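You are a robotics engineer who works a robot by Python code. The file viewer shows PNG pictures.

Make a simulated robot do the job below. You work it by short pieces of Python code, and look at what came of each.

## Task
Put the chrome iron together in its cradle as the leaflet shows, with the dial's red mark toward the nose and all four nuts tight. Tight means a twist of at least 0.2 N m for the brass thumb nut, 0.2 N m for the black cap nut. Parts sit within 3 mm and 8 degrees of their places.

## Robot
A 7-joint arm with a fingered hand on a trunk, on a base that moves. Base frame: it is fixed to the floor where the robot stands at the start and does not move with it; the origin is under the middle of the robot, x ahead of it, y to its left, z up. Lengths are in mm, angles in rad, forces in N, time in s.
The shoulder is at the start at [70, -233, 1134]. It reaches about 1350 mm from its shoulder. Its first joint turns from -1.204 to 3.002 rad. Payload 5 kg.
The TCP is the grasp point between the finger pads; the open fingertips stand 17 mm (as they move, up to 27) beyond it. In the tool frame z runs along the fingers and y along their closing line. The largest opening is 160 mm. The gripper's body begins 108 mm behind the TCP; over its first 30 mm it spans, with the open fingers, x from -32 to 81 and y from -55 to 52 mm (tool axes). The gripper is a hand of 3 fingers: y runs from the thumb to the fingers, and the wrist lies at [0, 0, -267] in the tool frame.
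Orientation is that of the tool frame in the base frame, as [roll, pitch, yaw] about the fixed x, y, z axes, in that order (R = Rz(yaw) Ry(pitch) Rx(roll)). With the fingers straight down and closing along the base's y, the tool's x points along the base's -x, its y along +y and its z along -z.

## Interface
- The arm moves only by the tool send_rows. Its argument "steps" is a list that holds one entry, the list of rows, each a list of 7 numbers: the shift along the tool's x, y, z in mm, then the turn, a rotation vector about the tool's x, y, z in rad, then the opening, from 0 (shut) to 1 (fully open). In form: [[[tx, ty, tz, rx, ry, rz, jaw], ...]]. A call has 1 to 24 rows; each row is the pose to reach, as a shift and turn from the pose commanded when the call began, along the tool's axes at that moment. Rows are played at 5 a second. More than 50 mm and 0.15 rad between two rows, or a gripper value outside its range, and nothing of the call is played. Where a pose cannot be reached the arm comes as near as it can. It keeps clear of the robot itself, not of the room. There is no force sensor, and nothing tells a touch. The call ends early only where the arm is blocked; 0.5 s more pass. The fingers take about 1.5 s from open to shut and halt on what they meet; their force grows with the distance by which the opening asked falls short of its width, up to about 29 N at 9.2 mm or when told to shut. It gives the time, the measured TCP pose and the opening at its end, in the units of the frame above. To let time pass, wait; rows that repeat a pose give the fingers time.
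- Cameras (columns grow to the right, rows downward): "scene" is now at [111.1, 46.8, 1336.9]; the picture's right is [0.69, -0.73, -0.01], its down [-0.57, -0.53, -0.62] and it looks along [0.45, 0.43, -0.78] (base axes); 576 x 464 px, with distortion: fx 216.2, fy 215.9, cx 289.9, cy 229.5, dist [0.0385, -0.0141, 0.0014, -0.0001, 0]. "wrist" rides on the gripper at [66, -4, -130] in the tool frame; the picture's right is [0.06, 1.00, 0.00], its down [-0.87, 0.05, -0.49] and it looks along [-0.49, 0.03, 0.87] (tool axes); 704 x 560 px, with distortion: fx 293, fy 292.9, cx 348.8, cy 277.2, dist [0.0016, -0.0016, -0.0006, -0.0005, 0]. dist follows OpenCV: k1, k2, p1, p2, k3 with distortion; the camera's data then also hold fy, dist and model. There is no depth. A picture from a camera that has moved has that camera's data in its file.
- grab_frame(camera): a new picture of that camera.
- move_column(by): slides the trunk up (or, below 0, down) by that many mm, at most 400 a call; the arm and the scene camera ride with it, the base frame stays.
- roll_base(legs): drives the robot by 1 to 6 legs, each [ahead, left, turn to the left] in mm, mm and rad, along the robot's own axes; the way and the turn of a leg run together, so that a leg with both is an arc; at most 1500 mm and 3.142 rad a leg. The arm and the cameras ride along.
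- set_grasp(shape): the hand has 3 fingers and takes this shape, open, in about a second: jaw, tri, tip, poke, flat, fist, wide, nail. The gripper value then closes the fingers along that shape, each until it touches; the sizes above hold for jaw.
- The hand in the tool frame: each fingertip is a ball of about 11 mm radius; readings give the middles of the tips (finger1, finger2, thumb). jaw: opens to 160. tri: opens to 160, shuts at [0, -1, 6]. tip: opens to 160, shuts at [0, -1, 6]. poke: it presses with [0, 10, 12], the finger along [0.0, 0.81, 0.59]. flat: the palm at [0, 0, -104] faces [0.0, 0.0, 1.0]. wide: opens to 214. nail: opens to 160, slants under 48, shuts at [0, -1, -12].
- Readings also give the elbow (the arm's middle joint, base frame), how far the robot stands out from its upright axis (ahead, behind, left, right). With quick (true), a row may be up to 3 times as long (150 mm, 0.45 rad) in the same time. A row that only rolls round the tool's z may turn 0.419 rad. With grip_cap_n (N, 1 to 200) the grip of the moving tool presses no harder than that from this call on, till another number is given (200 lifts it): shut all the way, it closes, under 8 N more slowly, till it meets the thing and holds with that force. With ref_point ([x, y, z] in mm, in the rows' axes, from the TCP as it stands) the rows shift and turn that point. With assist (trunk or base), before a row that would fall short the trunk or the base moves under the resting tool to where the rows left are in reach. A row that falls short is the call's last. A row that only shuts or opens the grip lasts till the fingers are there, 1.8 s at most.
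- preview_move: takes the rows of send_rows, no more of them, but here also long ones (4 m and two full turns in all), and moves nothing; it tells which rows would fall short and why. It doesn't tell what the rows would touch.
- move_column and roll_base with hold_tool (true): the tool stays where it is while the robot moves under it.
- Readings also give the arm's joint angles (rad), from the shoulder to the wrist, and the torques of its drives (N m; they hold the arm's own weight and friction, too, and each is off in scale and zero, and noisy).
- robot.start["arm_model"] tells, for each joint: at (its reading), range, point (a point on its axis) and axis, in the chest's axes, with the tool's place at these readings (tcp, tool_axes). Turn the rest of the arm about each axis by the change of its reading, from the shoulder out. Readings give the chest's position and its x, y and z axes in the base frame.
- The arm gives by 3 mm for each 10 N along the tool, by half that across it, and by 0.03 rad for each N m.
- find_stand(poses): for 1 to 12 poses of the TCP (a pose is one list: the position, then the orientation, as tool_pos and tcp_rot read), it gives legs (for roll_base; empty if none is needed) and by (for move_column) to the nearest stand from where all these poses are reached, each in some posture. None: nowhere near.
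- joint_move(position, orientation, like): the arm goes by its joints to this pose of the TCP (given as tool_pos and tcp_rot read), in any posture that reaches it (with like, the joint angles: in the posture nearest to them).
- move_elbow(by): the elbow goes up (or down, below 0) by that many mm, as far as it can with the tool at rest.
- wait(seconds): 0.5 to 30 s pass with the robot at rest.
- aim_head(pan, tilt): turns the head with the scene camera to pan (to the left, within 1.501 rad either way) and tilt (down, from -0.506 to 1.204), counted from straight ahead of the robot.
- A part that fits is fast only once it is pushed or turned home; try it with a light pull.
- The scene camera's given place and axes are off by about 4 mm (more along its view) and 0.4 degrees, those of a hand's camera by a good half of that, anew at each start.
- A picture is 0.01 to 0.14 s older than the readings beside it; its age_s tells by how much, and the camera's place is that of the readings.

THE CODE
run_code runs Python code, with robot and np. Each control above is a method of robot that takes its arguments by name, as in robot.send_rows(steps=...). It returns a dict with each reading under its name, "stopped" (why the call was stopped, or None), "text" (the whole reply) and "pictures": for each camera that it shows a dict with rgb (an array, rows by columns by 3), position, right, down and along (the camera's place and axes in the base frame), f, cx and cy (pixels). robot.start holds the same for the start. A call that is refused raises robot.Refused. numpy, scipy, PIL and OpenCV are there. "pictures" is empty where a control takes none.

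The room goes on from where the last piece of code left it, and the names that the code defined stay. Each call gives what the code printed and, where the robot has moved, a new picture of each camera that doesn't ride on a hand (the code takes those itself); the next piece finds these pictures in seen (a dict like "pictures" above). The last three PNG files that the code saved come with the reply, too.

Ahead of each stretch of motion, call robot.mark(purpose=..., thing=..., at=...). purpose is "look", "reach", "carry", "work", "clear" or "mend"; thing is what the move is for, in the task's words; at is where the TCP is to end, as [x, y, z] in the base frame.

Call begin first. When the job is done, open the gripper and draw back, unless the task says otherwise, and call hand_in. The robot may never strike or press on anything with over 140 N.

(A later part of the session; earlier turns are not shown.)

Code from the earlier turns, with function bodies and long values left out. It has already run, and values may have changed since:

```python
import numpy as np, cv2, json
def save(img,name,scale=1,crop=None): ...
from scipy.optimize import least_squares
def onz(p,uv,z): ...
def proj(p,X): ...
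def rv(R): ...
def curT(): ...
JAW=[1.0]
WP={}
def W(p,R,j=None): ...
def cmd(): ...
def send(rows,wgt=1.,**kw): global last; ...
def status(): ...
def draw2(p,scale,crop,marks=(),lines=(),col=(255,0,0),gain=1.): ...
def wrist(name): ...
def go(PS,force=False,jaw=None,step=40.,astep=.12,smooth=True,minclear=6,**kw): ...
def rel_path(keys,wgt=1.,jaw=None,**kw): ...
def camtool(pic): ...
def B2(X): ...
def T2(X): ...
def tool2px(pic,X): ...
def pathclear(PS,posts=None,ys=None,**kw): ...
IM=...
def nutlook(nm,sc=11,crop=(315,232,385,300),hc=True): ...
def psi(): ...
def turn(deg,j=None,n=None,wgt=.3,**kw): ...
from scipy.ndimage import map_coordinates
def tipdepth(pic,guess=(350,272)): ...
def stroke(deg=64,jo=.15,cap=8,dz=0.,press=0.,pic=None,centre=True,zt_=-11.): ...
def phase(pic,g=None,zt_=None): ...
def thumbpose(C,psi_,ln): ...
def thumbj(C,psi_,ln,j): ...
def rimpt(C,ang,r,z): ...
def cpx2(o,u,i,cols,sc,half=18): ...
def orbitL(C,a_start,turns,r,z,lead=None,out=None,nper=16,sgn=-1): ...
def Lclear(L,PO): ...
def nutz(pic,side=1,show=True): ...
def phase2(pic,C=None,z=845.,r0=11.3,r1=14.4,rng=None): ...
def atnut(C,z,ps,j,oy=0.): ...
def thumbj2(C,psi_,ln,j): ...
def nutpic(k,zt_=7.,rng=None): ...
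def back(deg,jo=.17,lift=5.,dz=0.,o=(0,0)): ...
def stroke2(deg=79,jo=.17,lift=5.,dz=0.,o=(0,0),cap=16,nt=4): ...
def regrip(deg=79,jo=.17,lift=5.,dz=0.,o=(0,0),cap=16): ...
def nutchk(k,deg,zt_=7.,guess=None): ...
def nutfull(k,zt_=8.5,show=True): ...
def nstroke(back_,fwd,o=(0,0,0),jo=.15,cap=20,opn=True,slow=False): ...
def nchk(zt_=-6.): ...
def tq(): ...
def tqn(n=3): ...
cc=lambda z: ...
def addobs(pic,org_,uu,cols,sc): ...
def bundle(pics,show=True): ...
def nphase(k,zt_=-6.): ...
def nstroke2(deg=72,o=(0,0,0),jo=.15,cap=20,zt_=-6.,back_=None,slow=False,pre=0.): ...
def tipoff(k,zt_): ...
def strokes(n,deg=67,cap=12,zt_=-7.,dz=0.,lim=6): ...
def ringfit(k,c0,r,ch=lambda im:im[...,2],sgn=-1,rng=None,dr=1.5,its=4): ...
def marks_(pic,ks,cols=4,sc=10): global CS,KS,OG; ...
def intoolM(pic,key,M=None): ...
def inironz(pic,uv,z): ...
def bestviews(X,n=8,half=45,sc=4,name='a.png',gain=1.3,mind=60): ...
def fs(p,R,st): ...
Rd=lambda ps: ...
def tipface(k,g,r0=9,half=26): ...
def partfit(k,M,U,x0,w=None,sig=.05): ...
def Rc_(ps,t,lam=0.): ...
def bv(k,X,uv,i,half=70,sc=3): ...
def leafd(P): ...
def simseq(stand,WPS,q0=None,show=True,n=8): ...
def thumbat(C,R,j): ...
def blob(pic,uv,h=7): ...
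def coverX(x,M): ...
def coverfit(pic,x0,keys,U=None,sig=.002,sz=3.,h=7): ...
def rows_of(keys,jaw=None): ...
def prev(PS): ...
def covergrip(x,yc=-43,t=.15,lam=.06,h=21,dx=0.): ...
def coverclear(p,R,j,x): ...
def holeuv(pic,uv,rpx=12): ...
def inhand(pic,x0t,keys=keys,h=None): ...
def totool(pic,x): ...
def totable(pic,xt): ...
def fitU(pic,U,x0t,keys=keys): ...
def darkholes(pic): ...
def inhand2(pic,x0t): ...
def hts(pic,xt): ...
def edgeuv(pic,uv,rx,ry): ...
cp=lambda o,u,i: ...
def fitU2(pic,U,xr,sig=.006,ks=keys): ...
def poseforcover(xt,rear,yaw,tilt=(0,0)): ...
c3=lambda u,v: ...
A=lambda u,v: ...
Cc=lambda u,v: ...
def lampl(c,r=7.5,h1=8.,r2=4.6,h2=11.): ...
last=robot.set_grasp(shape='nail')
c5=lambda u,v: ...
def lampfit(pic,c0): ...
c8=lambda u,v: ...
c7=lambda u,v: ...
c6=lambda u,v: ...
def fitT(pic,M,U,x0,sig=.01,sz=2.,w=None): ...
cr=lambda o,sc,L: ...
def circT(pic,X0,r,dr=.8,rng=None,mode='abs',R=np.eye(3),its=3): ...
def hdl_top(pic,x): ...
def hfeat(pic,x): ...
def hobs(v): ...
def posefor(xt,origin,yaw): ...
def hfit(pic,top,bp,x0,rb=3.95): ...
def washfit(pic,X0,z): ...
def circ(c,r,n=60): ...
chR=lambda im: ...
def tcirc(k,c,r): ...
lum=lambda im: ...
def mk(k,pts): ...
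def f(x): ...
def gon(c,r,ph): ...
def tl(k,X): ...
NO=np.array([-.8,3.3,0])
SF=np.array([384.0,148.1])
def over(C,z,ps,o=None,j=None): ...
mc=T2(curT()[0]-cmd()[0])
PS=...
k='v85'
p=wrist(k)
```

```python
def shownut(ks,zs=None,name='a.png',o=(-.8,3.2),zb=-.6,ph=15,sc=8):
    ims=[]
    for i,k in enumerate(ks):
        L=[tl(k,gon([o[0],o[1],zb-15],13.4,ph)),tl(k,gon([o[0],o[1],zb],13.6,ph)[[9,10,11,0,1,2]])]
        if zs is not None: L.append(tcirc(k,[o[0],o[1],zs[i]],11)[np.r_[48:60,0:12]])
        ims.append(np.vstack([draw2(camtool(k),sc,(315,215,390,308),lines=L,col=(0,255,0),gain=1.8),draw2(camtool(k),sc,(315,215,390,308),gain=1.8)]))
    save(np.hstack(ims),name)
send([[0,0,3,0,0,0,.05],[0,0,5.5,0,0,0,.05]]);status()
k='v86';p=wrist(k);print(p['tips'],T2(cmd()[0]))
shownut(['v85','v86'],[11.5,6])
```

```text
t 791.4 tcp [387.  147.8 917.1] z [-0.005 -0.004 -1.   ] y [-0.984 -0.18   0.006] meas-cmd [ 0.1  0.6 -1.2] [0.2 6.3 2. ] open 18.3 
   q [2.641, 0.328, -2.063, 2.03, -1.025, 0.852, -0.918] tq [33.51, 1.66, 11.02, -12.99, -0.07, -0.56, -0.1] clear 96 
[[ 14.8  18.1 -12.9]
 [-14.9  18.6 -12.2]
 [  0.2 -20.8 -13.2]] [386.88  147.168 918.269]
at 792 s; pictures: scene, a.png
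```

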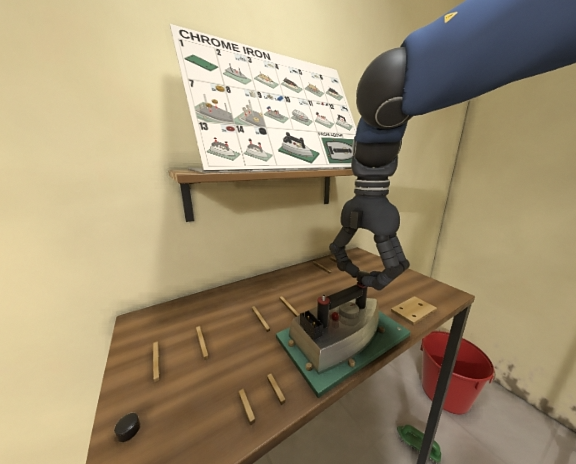

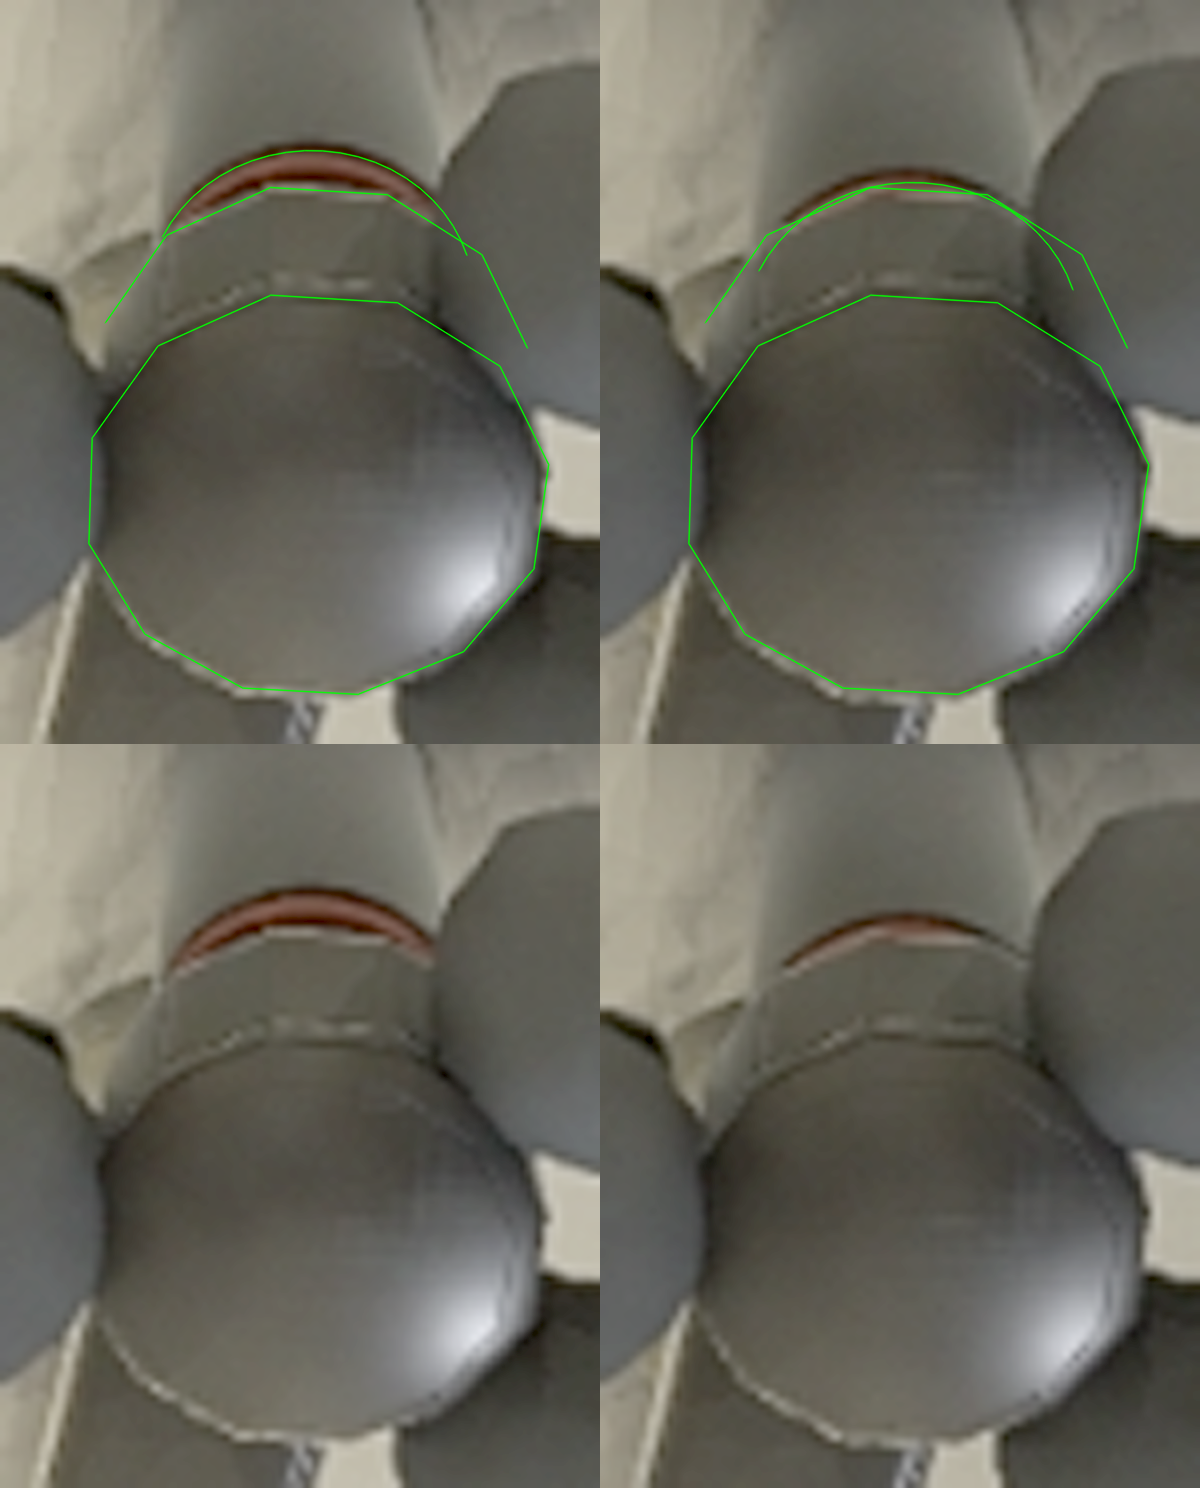

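```python
def flowshift(k1,k2,zpl=800.3):
    """camera shift between two wrist pictures from table features (tool axes of k1), assuming the read rotation"""
    g1,g2=[cv2.cvtColor(WP[k]['rgb'],cv2.COLOR_RGB2GRAY) for k in (k1,k2)];p1=camtool(k1)
    m=np.zeros_like(g1);m[:230]=255;m[:,300:420][200:]=0
    f=cv2.goodFeaturesToTrack(g1,200,.01,8,mask=m);f2,st,er=cv2.calcOpticalFlowPyrLK(g1,g2,f,None,winSize=(15,15))
    f=f[st[:,0]>0,0];f2=f2[st[:,0]>0,0];X=onz(p1,f,zpl);Xt=T2(X);ok=(Xt[:,0]>314)&(Xt[:,0]<720)&(Xt[:,1]<60)&(Xt[:,1]>-220);X=X[ok];f2=f2[ok]
    def r(x):
        q=dict(p1);q['position']=p1['position']+B2(x[:3]);Rr=cv2.Rodrigues(B2(x[3:]))[0]
        for a_ in ('right','down','along'):q[a_]=Rr@p1[a_]
        return np.r_[(proj(q,X)-f2).ravel(),x[3:]/.001*.2]
    o=least_squares(r,np.zeros(6),loss='soft_l1',f_scale=.15);return o.x[:3].round(2),(o.x[3:]*1e3).round(1),len(X)
print(flowshift('v85','v86'))
send([[0,0,2.5,0,0,0,.05]]);status()
k='v87';p=wrist(k);print(p['tips'],T2(cmd()[0]));print(flowshift('v86','v87'))
shownut(['v86','v87'],[6,3.5])
```

```text
(array([-0.17, -0.31, -5.2 ]), array([-0.1, -0. , -0.4]), 14)
t 793.4 tcp [387.3 147.5 916.2] z [-0.005 -0.004 -1.   ] y [-0.984 -0.18   0.006] meas-cmd [0.4 0.3 0.4] [0.2 6.2 2. ] open 17.8 
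   q [2.637, 0.328, -2.063, 2.033, -1.023, 0.846, -0.915] tq [35.54, 2.47, 13.11, -11.56, -0.17, -0.03, -0.15] clear 96 
[[ 14.8  18.1 -12.9]
 [-14.9  18.6 -12.2]
 [  0.2 -20.  -14.6]] [386.87  147.215 915.763]
(array([-0.44, -0.34, -3.2 ]), array([-0.1,  0.1,  0.2]), 12)
at 794 s; pictures: scene, a.png
```

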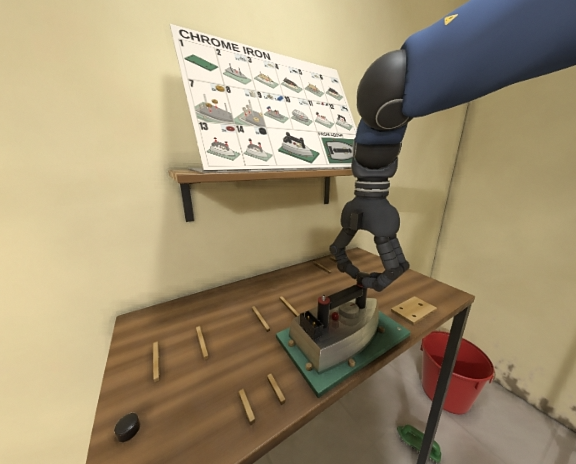

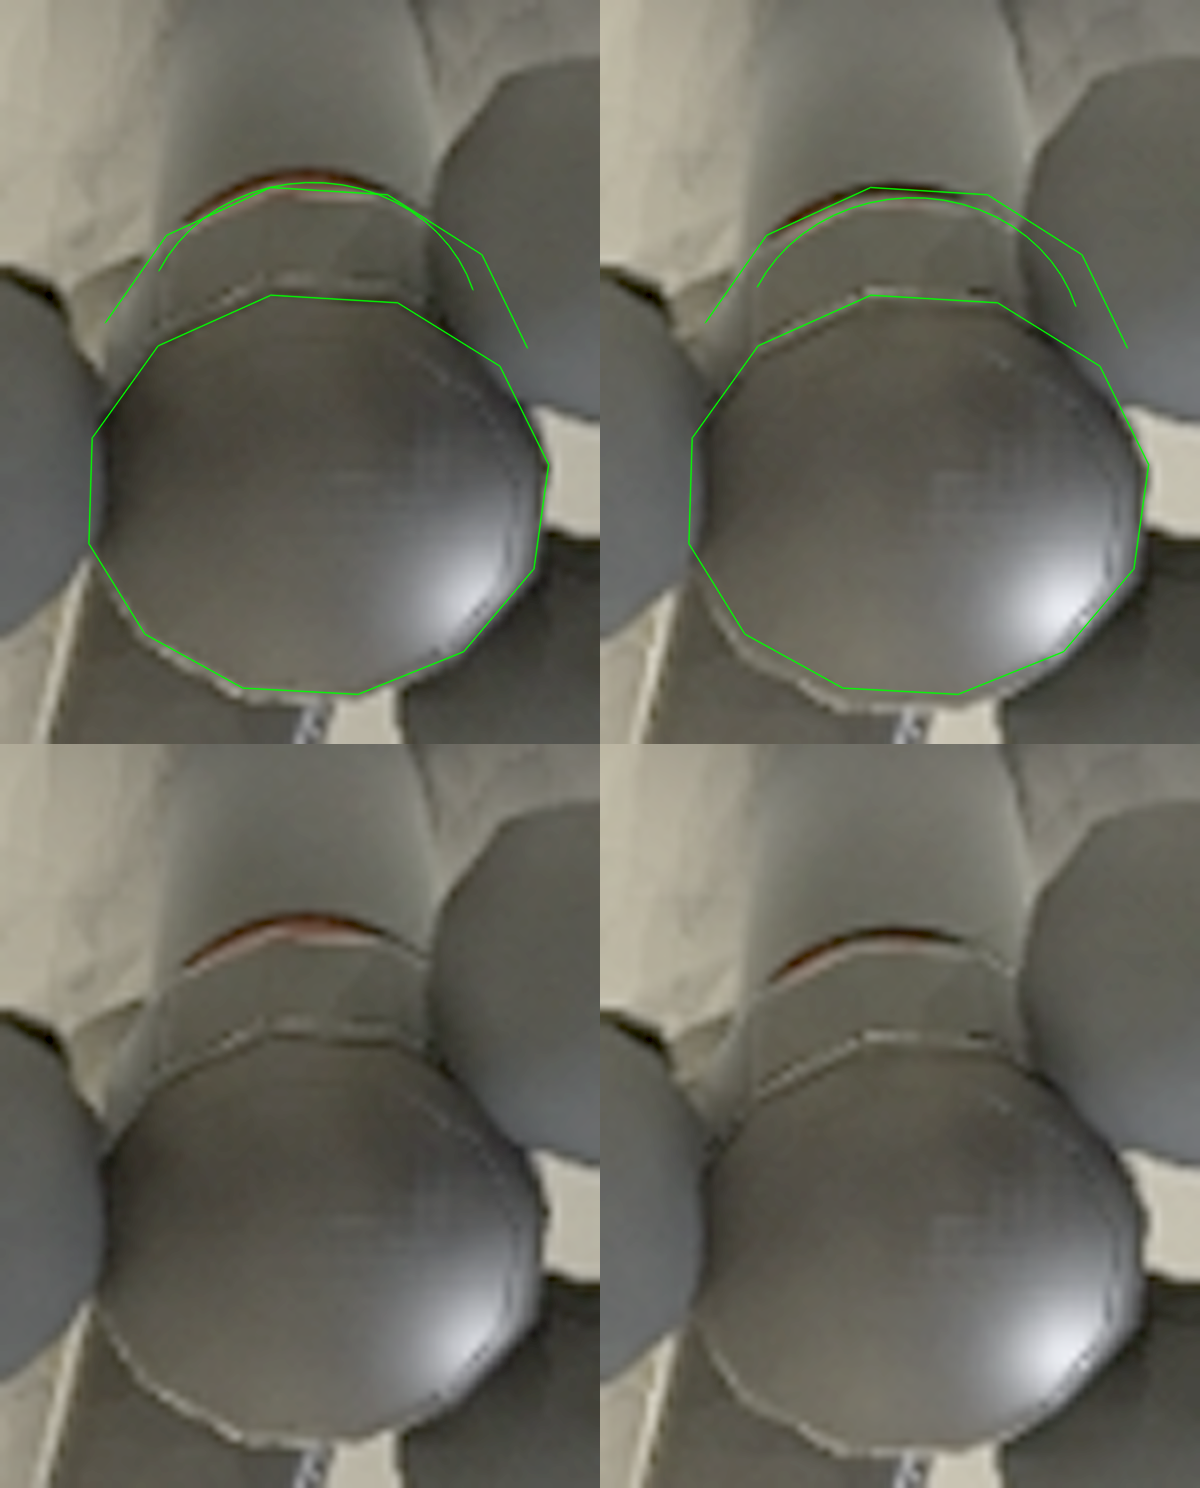

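```python
robot.mark(purpose='work',thing='black cap nut',at=B2([381,147,915.3]).tolist())
def rollabout(deg,o,dz=0.,j=None,st=.145,**kw):
    a_=np.radians(deg);n=int(np.ceil(abs(a_)/st+1));v=np.ones(n);v[0]=v[-1]=.5;U=np.cumsum(v)/v.sum();o=np.r_[o[:2],0.];j=JAW[0] if j is None else j
    rows=[list(map(float,np.r_[o-cv2.Rodrigues(np.array([0,0,a_*u]))[0]@o+[0,0,dz*u],0,0,a_*u,j])) for u in U]
    send(rows,wgt=.3,**kw);status();print('psi %.1f'%psi())
rollabout(175,np.array([-.6,3.0]),dz=.5,grip_cap_n=8)
k='v88';p=wrist(k);print(p['tips'],T2(cmd()[0]))
shownut(['v87','v88'],[3.5,3])
```

```text
t 798.9 tcp [379.7 146.7 915.6] z [-0.003 -0.002 -1.   ] y [ 0.964  0.266 -0.004] meas-cmd [-1.  -0.3  0.4] [2.4 4.3 3. ] open 16.2 
   q [2.527, 0.382, -1.909, 2.035, -1.203, 0.801, 2.1] tq [37.45, 0.45, 13.85, -10.5, -0.06, -0.09, -0.04] clear 104 
psi 15.4
[[ 14.8  18.1 -12.9]
 [-14.9  18.6 -12.2]
 [ -0.4 -19.4 -13.6]] [380.712 147.033 915.21 ]
at 799 s; pictures: scene, a.png
```

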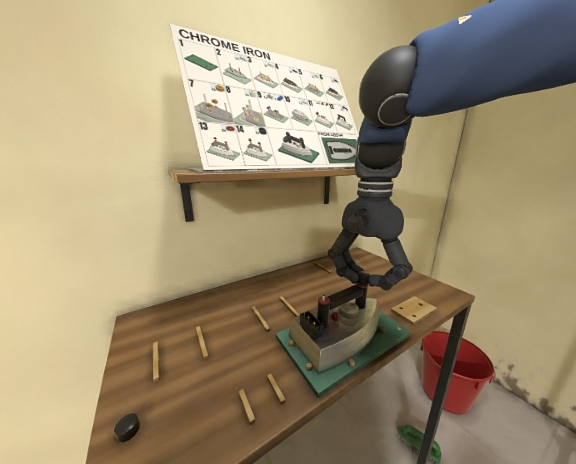

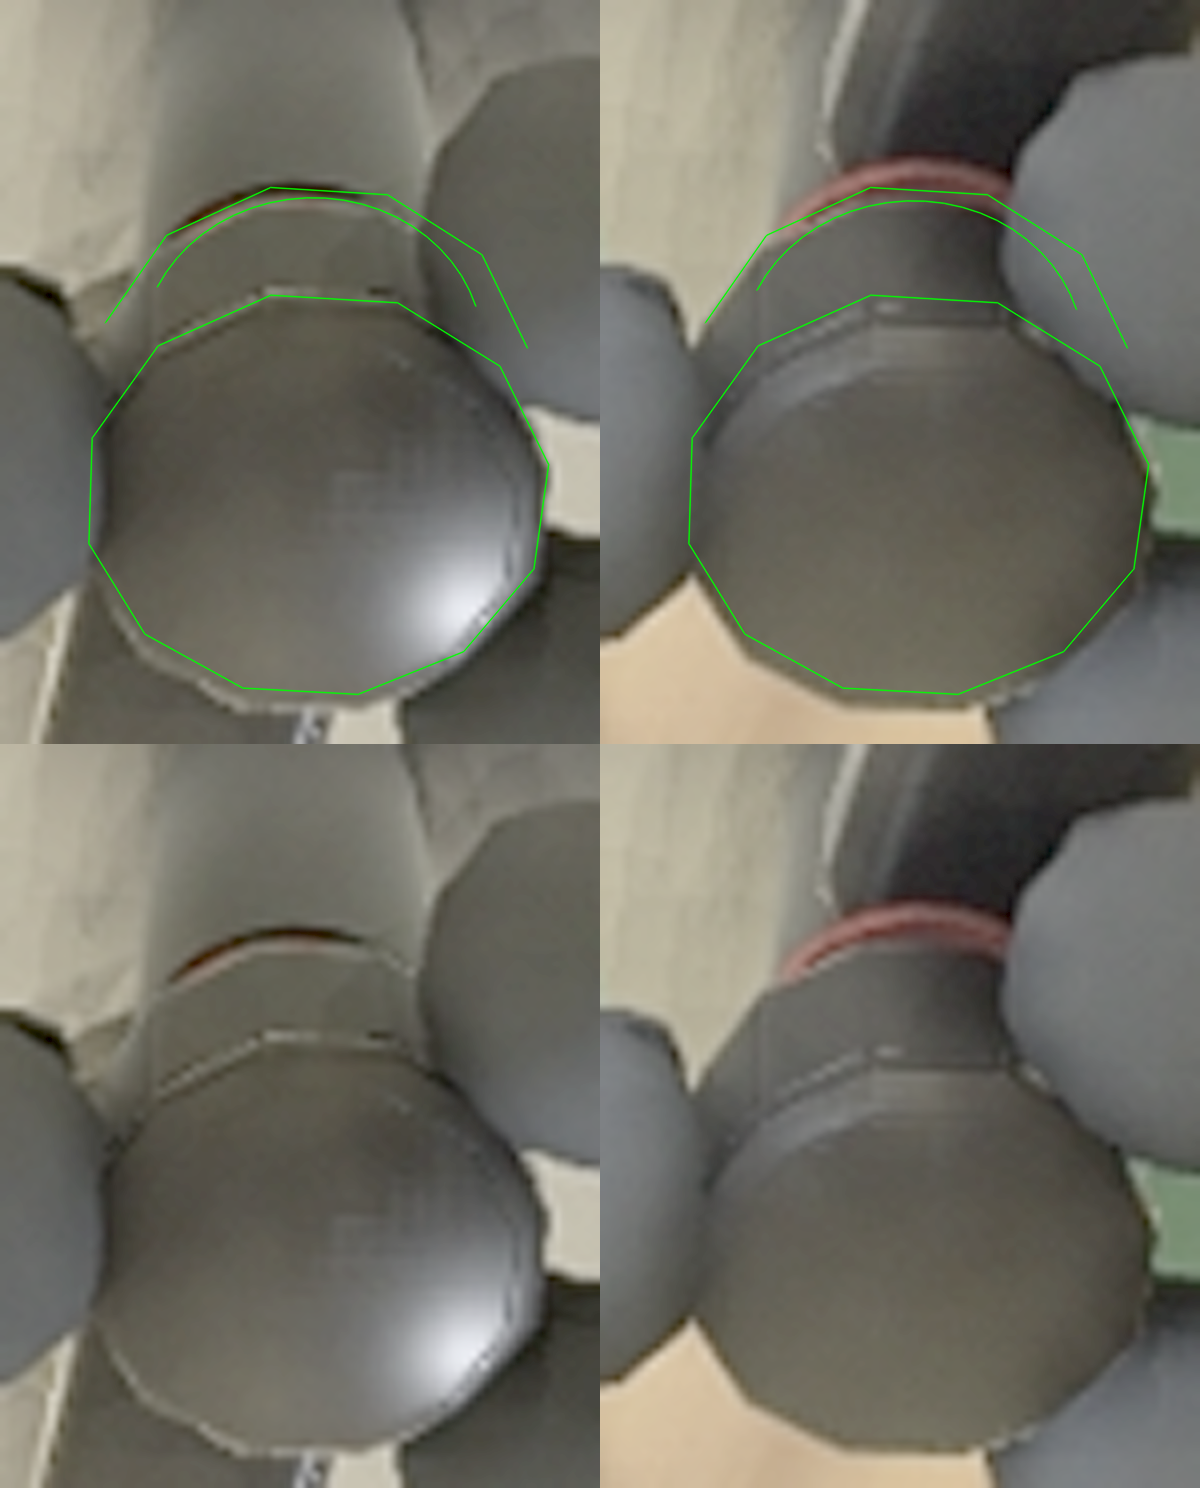

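```python
save(np.hstack([draw2(camtool(k),10,(318,225,388,312),gain=2.0) for k in ('v87','v88')]),'a.png')
for k,z in (('v85',11.5),('v86',6),('v87',3.5),('v88',3)):
    print(k,ringfit(k,[-.8,3.2,z+2.5],11,ch=chR,sgn=-1,rng=np.r_[-42:25:2.]))
```

```text
v85 (array([-2.198,  3.238, 14.   ]), np.float64(11.41))
v86 (array([-1.28,  2.73,  8.5 ]), np.float64(11.03))
v87 (array([0.642, 1.319, 6.   ]), np.float64(9.17))
v88 (array([1.505, 3.315, 5.5  ]), np.float64(10.42))
at 799 s; pictures: a.png
```

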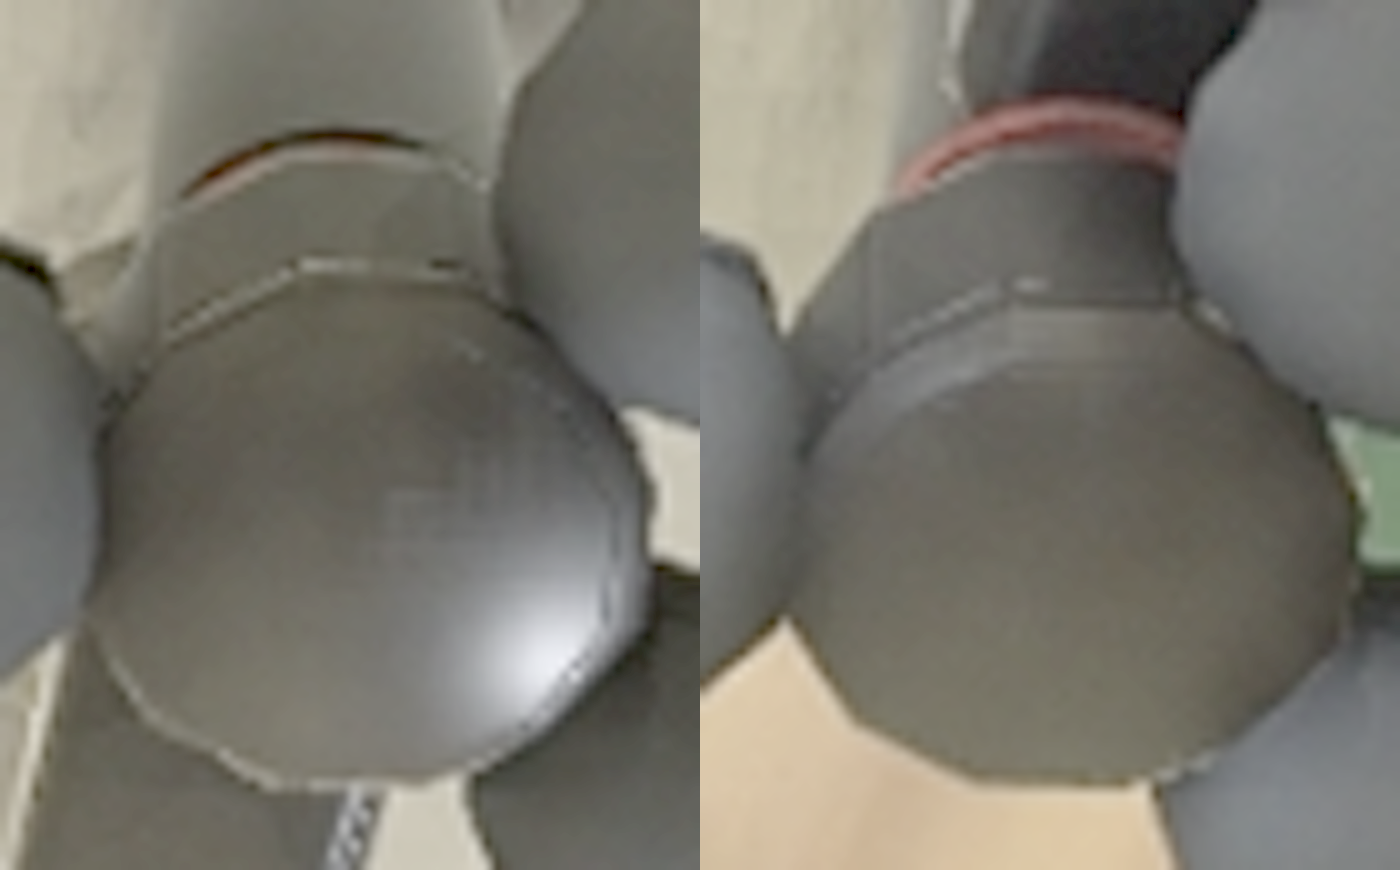

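```python
def nutpose(k,top,bot,x0=(-.8,3.2,-2,0,0,0)):
    """top,bot: {vertex index: uv}; vertex i at 15+30i deg from tool x toward y"""
    def f(x):
        Rr=cv2.Rodrigues(np.array(x[3:6]))[0];o=[]
        for D,z,r in ((top,-15,13.42),(bot,0,13.6)):
            for i,uv in D.items():
                t=np.radians(15+30*i);o.append(tool2px(k,x[:3]+Rr@[r*np.cos(t),r*np.sin(t),z])-uv)
        return np.r_[np.ravel(o)/.3,(x[2]-x0[2])/1.5]
    o=least_squares(f,np.array(x0,float));print(k,'bottom centre',o.x[:3].round(2),'tilt deg',np.degrees(o.x[3:]).round(1),'res',np.abs(o.fun*.3).max().round(2));return o.x
c_=lambda u,v:cr((318,225),10,[(u,v)])[0]
nutpose('v88',{11:c_(313,306),0:c_(478,304),2:c_(662,503),3:c_(648,622),5:c_(440,785),6:c_(278,786),7:c_(155,722),8:c_(88,612)},{10:c_(172,214),9:c_(92,320),11:c_(302,150)})
nutpose('v87',{11:c_(303,277),0:c_(455,283),2:c_(655,490),3:c_(645,615),5:c_(440,788),6:c_(275,785),7:c_(155,718),8:c_(88,607)},{10:c_(160,214),0:c_(440,153),11:c_(292,152)})
for k in ('v69','v70','v88'):print(k,T2(WP[k]['tp']))
save(np.hstack([draw2(WP[k],3,(250,120,460,340),gain=1.5) for k in ('v70','v88')]),'a.png')
```

```text
v88 bottom centre [-0.54  3.01 -2.31] tilt deg [ 2.4  2.6 -0.7] res 1.1
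v87 bottom centre [-1.    2.93 -2.29] tilt deg [ 1.3 -1.4 -1.9] res 1.09
v69 [380.356 154.083 908.3  ]
v70 [380.944 154.5   909.5  ]
v88 [379.69  146.736 915.6  ]
at 799 s; pictures: a.png
```

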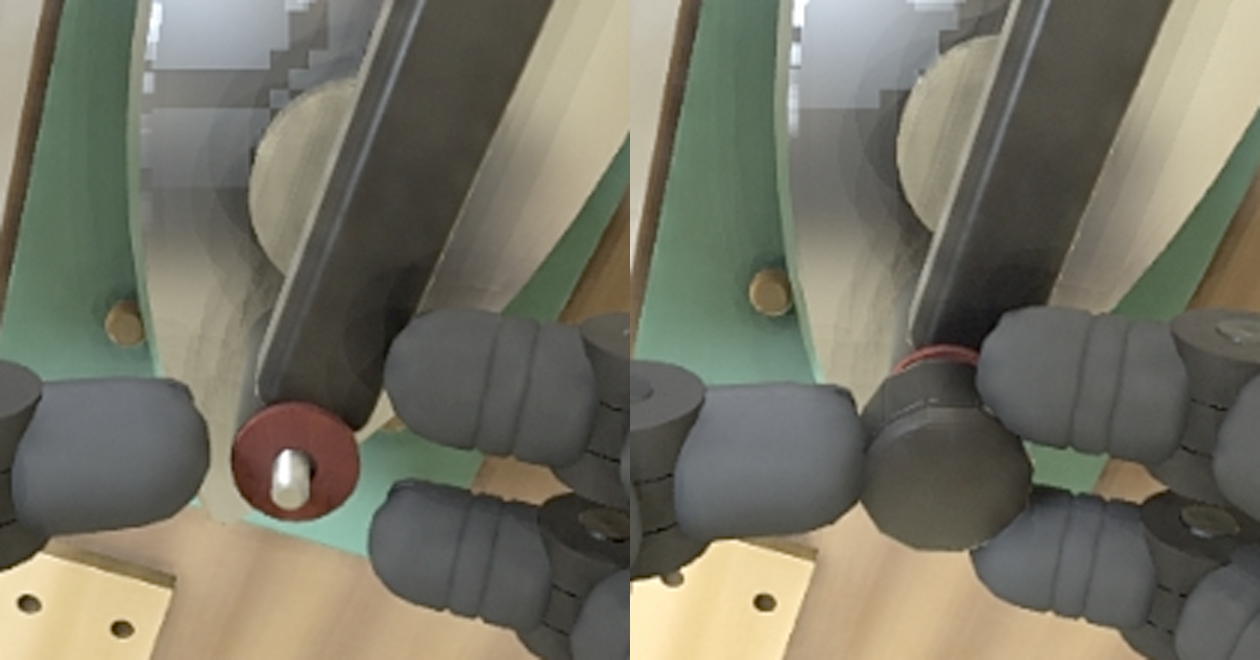

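```python
def windback(deg,tgt,jo=.22):
    """open, put the tool axis at tgt (table, commanded) and roll back"""
    pc,Rc=cmd();o=Rc.T@(B2(tgt)-pc);b=np.radians(deg);rows=[[0,0,0,0,0,0,jo],list(o)+[0,0,-.12,jo]]
    n=int(np.ceil((b-.12-.2)/.41))
    for u in np.linspace(.12,b-.2,n+1)[1:]: rows.append(list(o)+[0,0,-u,jo])
    rows.append(list(o)+[0,0,-b,jo])
    send([list(map(float,r)) for r in rows],wgt=.3,grip_cap_n=200);status();print('psi %.1f'%psi())
print(T2(cmd()[1][:,2]))
windback(270,[383.85,147.85,919.])
k='v89';p=wrist(k);print(p['tips'],T2(cmd()[0]))
shownut(['v89'],[6.6],o=(.3,0),zb=1.5,sc=8)
```

```text
[ 0.001 -0.004 -1.   ]
t 806.8 tcp [384.  148.3 918.7] z [ 0.001 -0.003 -1.   ] y [ 0.263 -0.965  0.004] meas-cmd [ 0.2  0.4 -0.3] [ 0.9 -0.1 -0.2] open 33.7 
   q [2.831, 0.222, -2.323, 2.058, -0.654, 0.913, -2.463] tq [30.46, 4.37, 8.41, -12.55, -0.02, -0.03, -0.02] clear 84 
psi -74.8
[[ 15.6  27.7 -11.2]
 [-15.   27.7 -11.2]
 [ -0.1 -29.  -12.6]] [383.818 147.852 918.95 ]
at 807 s; pictures: scene, a.png
```

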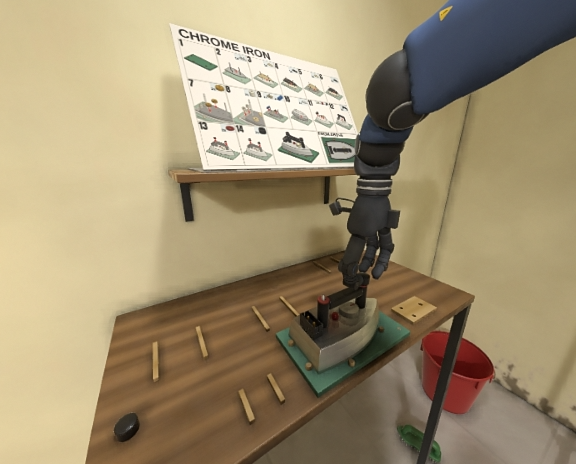

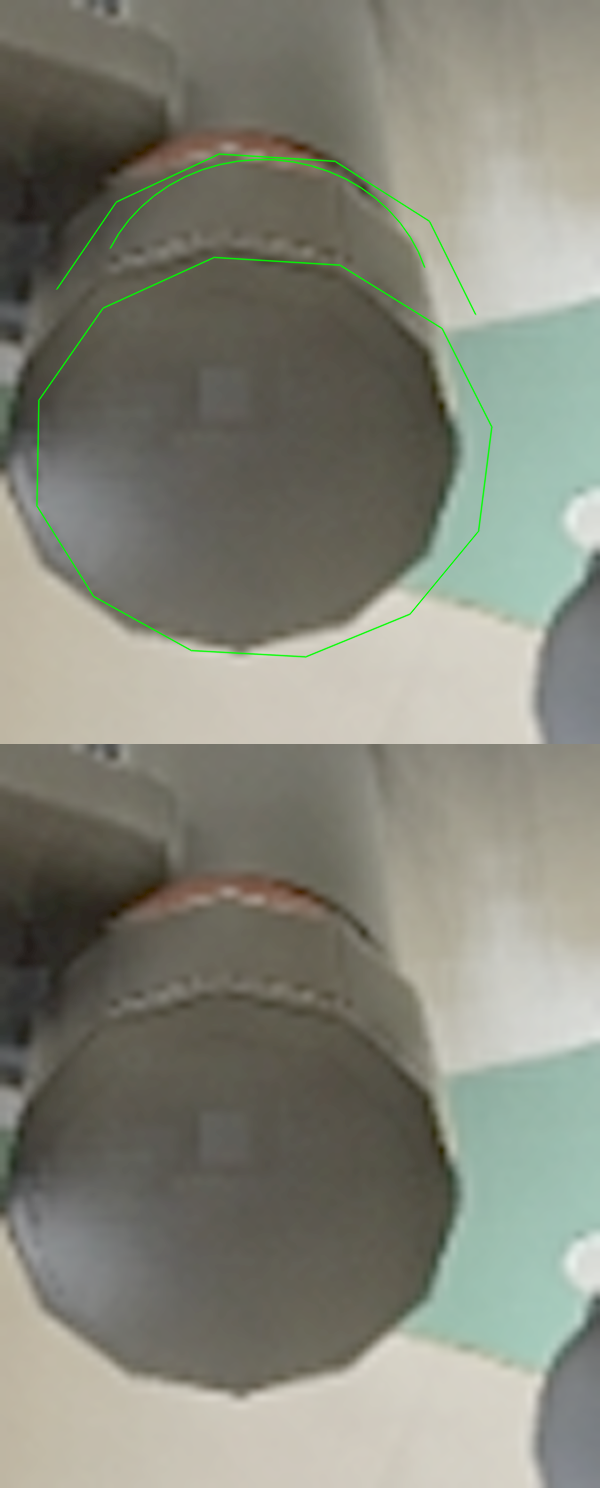

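```python
from scipy.optimize import minimize
from scipy.ndimage import gaussian_filter
def capfit(k,zt=-13.5,c0=(0,0),free=False):
    im=WP[k]['rgb'].astype(float);im=np.log(im+12);G=[gaussian_filter(im,(.6,.6,0),order=o) for o in ((0,1,0),(1,0,0))]
    p=camtool(k);P=WP[k];u=np.linspace(.08,.92,8)
    def score(x):
        t=np.radians(x[2]+30*np.arange(13));V=np.c_[x[0]+13.45*np.cos(t),x[1]+13.45*np.sin(t),np.full(13,zt)];uv=proj(p,P['tp']+V@P['tR'].T)
        d=np.diff(uv,axis=0);nr=np.c_[d[:,1],-d[:,0]]/np.linalg.norm(d,axis=1)[:,None];S=uv[:-1,None]+d[:,None]*u[None,:,None]
        ang=(np.degrees(t[:-1,None])+30*u[None])%360
        w=np.ones_like(ang) if free else 1.*(((ang>150)&(ang<245))|(ang>295)|(ang<15)|((ang>75)&(ang<112)))
        g=np.sqrt(sum((map_coordinates(G[0][...,c],[S[...,1],S[...,0]],order=1)*nr[:,:1]+map_coordinates(G[1][...,c],[S[...,1],S[...,0]],order=1)*nr[:,1:])**2 for c in range(3)))
        return -(np.sqrt(g)*w).sum()/w.sum()
    C=[(score((c0[0]+dx,c0[1]+dy,ph)),(c0[0]+dx,c0[1]+dy,ph)) for dx in np.arange(-2,2.1,.5) for dy in np.arange(-2.5,3.6,.5) for ph in range(0,30,6)]
    C.sort();o=min([minimize(score,x,method='Nelder-Mead',options=dict(xatol=.02,fatol=1e-5,initial_simplex=np.array(x)+np.vstack([np.zeros(3),np.diag([.3,.3,3])]))) for s,x in C[:4]],key=lambda o:o.fun)
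    x=o.x.copy();x[2]%=30
    return x,draw2(p,5,(305,215,390,305),lines=[tl(k,gon([x[0],x[1],zt],13.45,x[2]))],col=(0,255,0),gain=1.8)
print(capfit('v89',free=True)[0],capfit('v89')[0],capfit('v88',-17.3,(0,2))[0],capfit('v85',-15.6,(0,2))[0])
pc,Rc=cmd();o=Rc.T@(B2([383.7,148.7,918.9])-pc)
send([list(map(float,r)) for r in [list(o*.5)+[0,0,.12,.2],list(o)+[0,0,.24,.16],list(o)+[0,0,.24,.05],list(o)+[0,0,.24,.05]]],wgt=.3,grip_cap_n=10);status()
wrist('v90');A=capfit('v90');print(A[0],last['fingertips'])
def roll(deg,st=.38,**kw):
    a_=np.radians(deg);n=int(np.ceil(abs(a_)/st+1));v=np.ones(n);v[0]=v[-1]=.5;U=np.cumsum(v)/v.sum()
    send([[0,0,0,0,0,float(a_*u),float(JAW[0])] for u in U],wgt=.2,**kw)
roll(286);status();wrist('v91');Bq=capfit('v91');print(Bq[0],last['fingertips'],psi())
save(np.hstack([A[1],Bq[1]]),'a.png');shownut(['v90','v91'],[6.5,6.5],o=(.3,0),zb=1.5,name='b.png')
```

```text
[ 0.723 -1.926 23.287] [ 0.736 -1.844 23.225] [-1.411  3.526 10.834] [-1.393  2.98  14.979]
t 809.2 tcp [384.3 148.5 919.4] z [-0.001 -0.006 -1.   ] y [ 0.026 -1.     0.006] meas-cmd [ 0.6 -0.2  0.5] [-1.1  1.6 -0.1] open 16.3 
   q [2.745, 0.283, -2.197, 2.051, -0.838, 0.883, -2.276] tq [32.72, 3.16, 9.2, -13.1, -0.41, -0.25, -0.11] clear 81 
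[0.972 0.692 9.235] [[15.4, 16.7, -12.1], [-14.7, 16.6, -11.9], [-0.2, -21.6, -13.1]]
t 813.5 tcp [384.3 148.2 919.7] z [-0.    -0.004 -1.   ] y [ 0.967 -0.256  0.001] meas-cmd [ 0.6 -0.6  0.9] [ 0.5  1.  -5.5] open 15.7 
   q [2.505, 0.382, -1.874, 2.021, -1.246, 0.796, 2.615] tq [36.9, 0.1, 14.21, -11.98, -0.1, -0.94, -0.04] clear 99 
[1.721 0.197 7.729] [[15.1, 16.0, -12.1], [-14.7, 16.6, -11.9], [-0.2, -21.6, -13.1]] -14.827801452984664
at 814 s; pictures: scene, a.png, b.png
```

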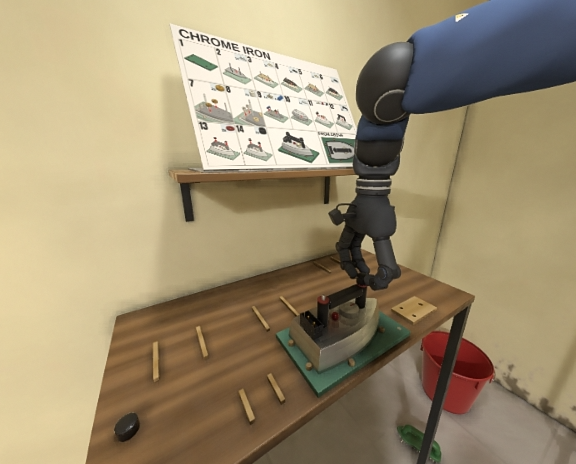

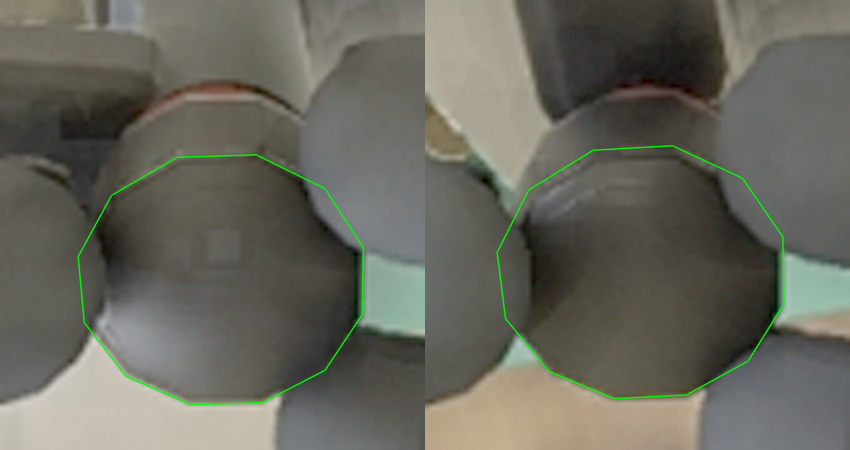

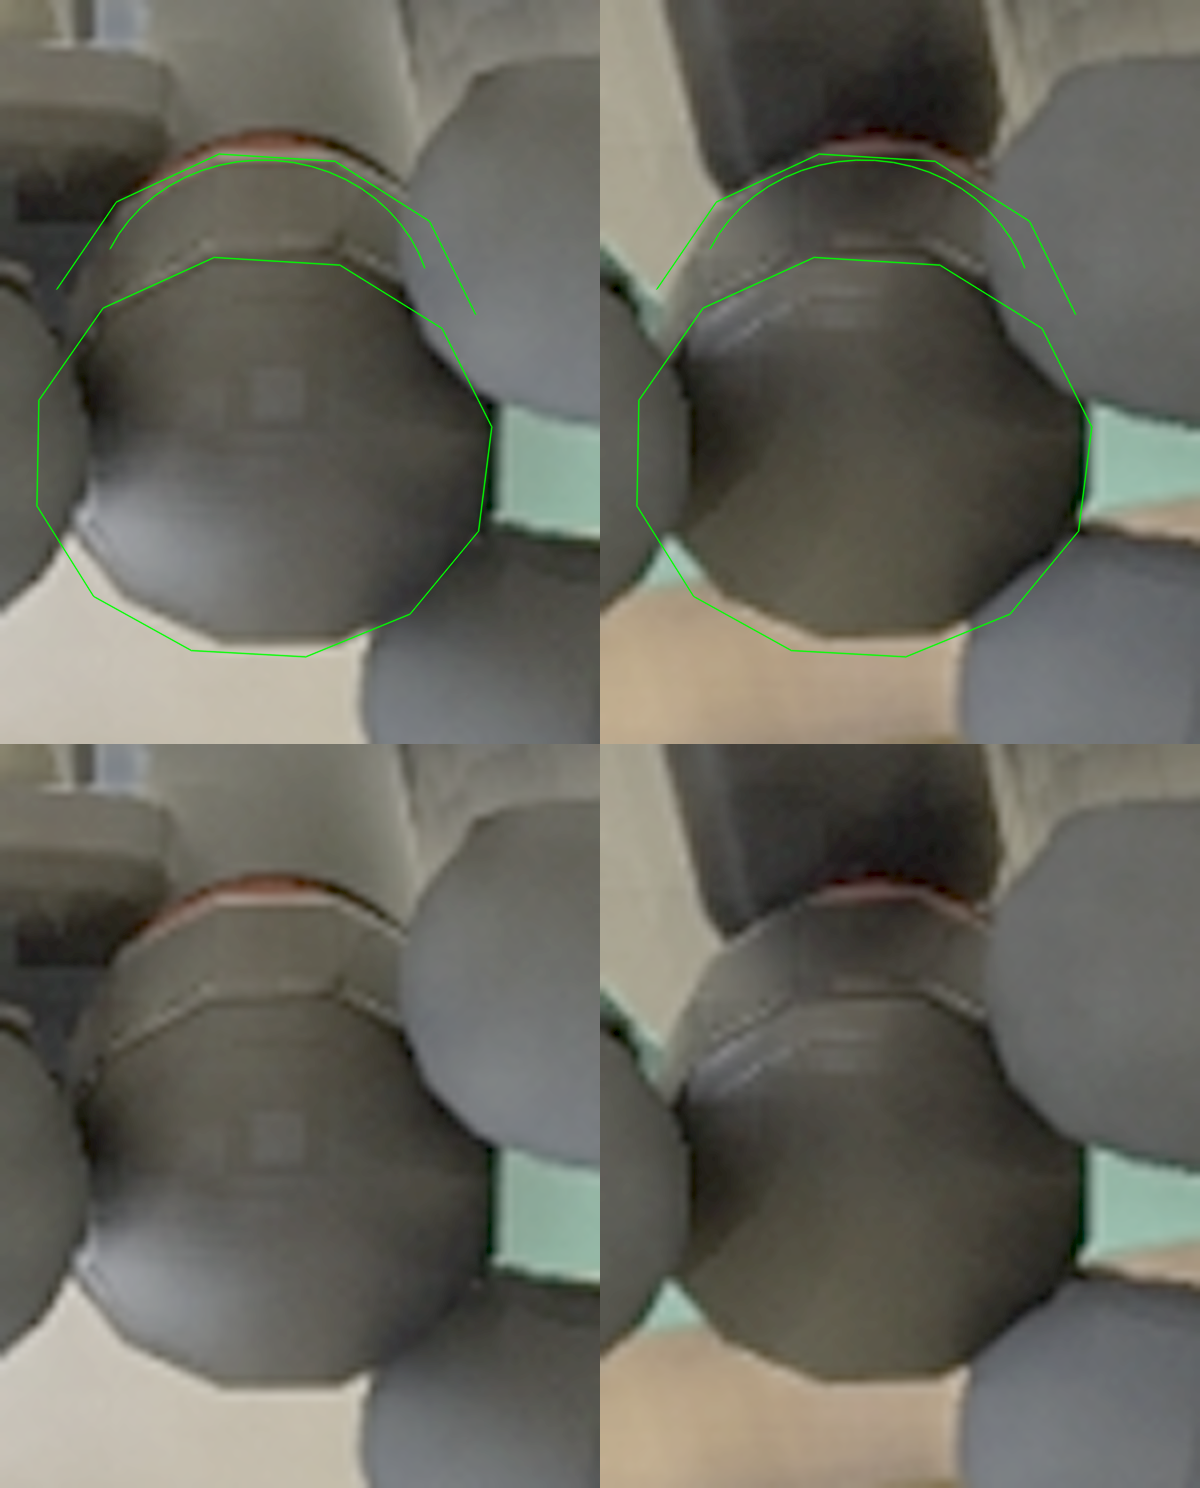

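```python
def windback2(deg,jo=.21,o=None):
    b=np.radians(deg);o=[0,0,0] if o is None else list(o);rows=[[0,0,0,0,0,0,jo]];st=0
    if np.linalg.norm(o)>0: rows.append(o+[0,0,-.14,jo]);st=.14
    else: rows.append(o+[0,0,-.2,jo]);st=.2
    n=int(np.ceil((b-st-.2)/.41))
    for u in np.linspace(st,b-.2,n+1)[1:]: rows.append(o+[0,0,-u,jo])
    rows.append(o+[0,0,-b,jo])
    send([list(map(float,r)) for r in rows],wgt=.3,grip_cap_n=200)
windback2(300);status()
wrist('v92');A=capfit('v92',free=True);print(A[0],psi())
shownut(['v89','v92'],[6.5,6.5],o=(.7,-1.4),zb=1.5,name='b.png')
```

```text
t 818.4 tcp [384.6 148.1 919.7] z [ 0.001 -0.002 -1.   ] y [ 0.273 -0.962  0.003] meas-cmd [ 0.9 -0.6  0.9] [ 2.2 -0.3  5.8] open 33.1 
   q [2.838, 0.215, -2.332, 2.059, -0.642, 0.915, -2.466] tq [29.5, 4.42, 8.5, -13.66, -0.17, 0.04, -0.19] clear 83 
[ 1.643 -0.341  8.646] -74.1863648543893
at 818 s; pictures: scene, b.png
```

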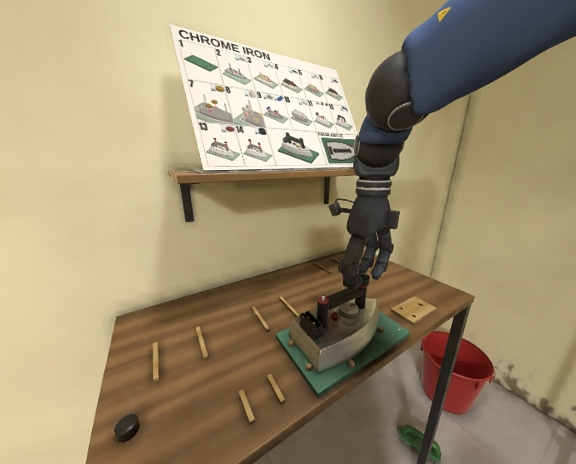

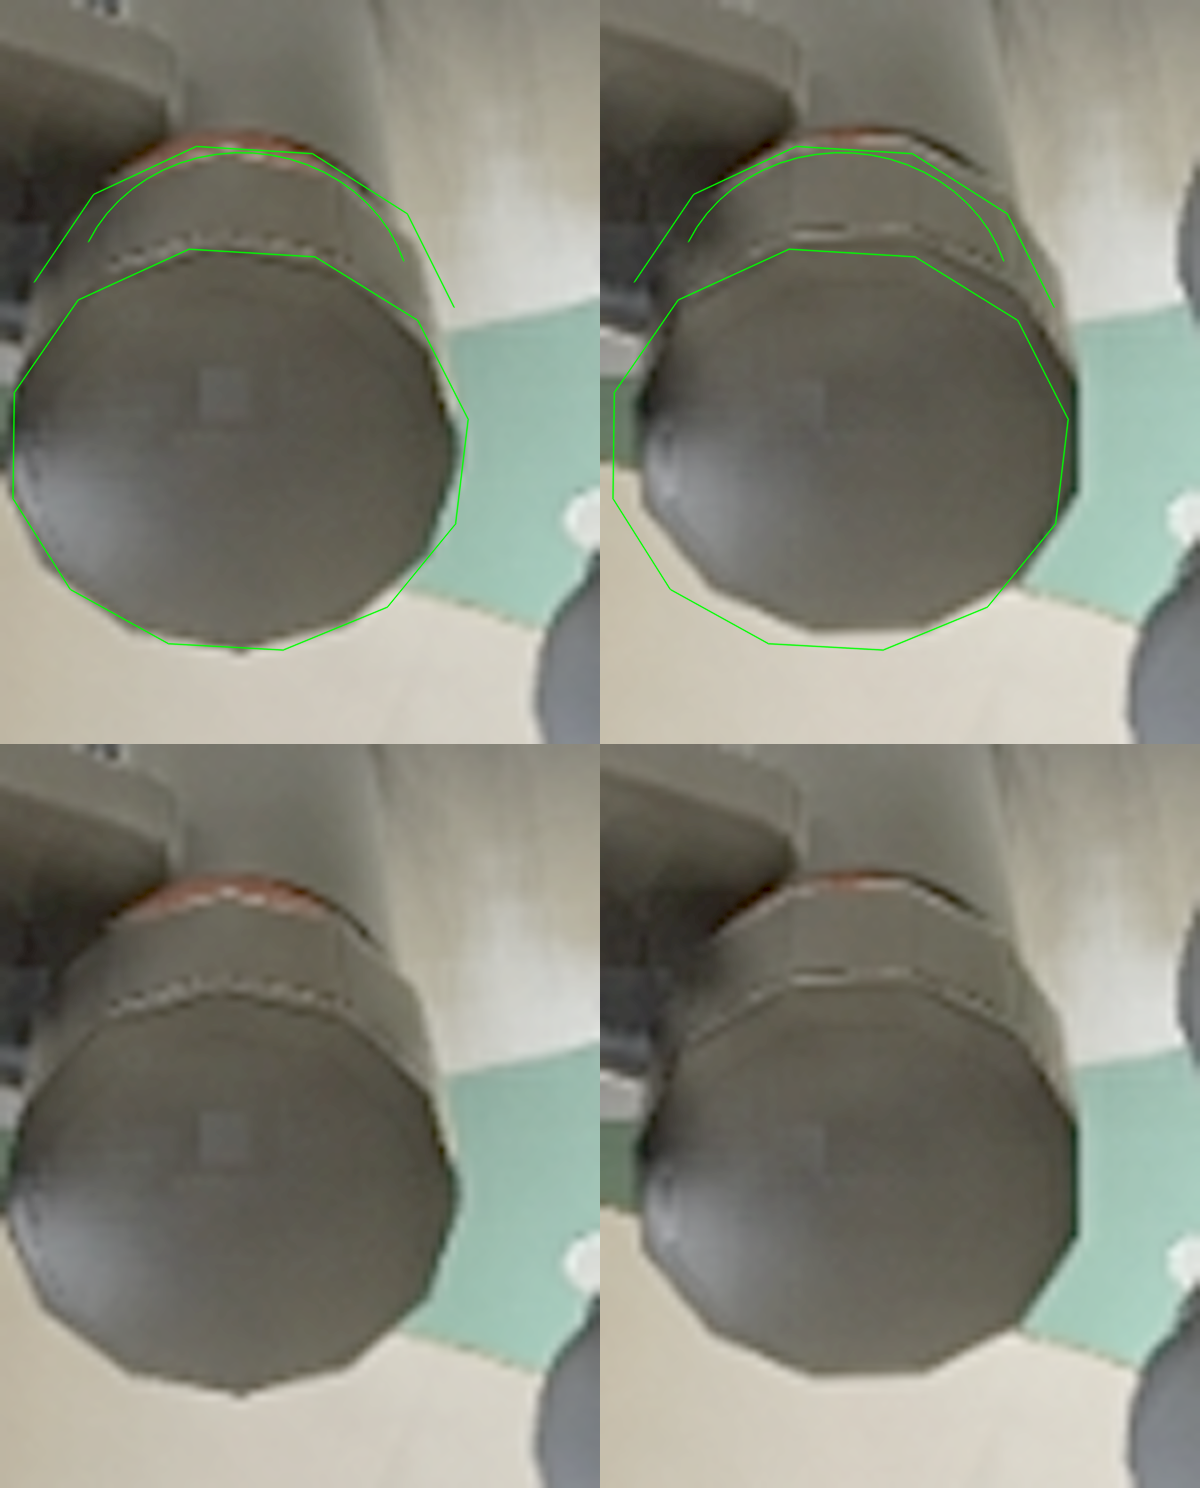

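```python
TOT=[461.];cs=[93]
def capclose(dz=0.,cap=10,o=(0,0)):
    send([[o[0],o[1],dz,0,0,0,.14],[o[0],o[1],dz,0,0,0,.05],[o[0],o[1],dz,0,0,0,.05]],wgt=.3,grip_cap_n=cap)
def look(zt=-13.,free=False):
    k='v%d'%cs[0];cs[0]+=1;wrist(k);x,im=capfit(k,zt,(1,0),free);IM.append(im);p,R=curT();pc,Rc=cmd()
    print(k,'t',last['clock'],'psi %.1f'%psi(),'tot',TOT[0],'nut',x.round(2),'tq',tq(),'rot err',(T2(rv(R@Rc.T))*1e3).round(1),'z %.1f'%T2(pc)[2],'tips',[t[1] for t in last['fingertips']],last['stopped'] or '');return x
IM=[]
capclose(1.2);a0=look();roll(300);TOT[0]+=300;a1=look()
if abs((a1[2]-a0[2]+15)%30-15)<4 and tq()[2]<.15:
    windback2(300);look(free=True);capclose(.8);a0=look();roll(300);TOT[0]+=300;a1=look()
save(np.hstack(IM[:3]) if len(IM)<4 else np.vstack([np.hstack(IM[:3]),np.hstack((IM[3:]+[IM[0]*0]*2)[:3])]),'a.png')
```

```text
v93 t 819.9 psi -74.7 tot 461.0 nut [0.59 1.35 7.4 ] tq [-0.5  -0.78  0.06] rot err [-2.6  1.4 -3.2] z 917.5 tips [18.0, 18.6, -20.6] 
v94 t 823.8 psi -14.6 tot 761.0 nut [1.82 0.65 1.  ] tq [ 1.1  -0.84 -0.12] rot err [ 3.1  3.3 -1.4] z 917.4 tips [17.2, 17.1, -20.6]
at 824 s; pictures: scene, a.png
```

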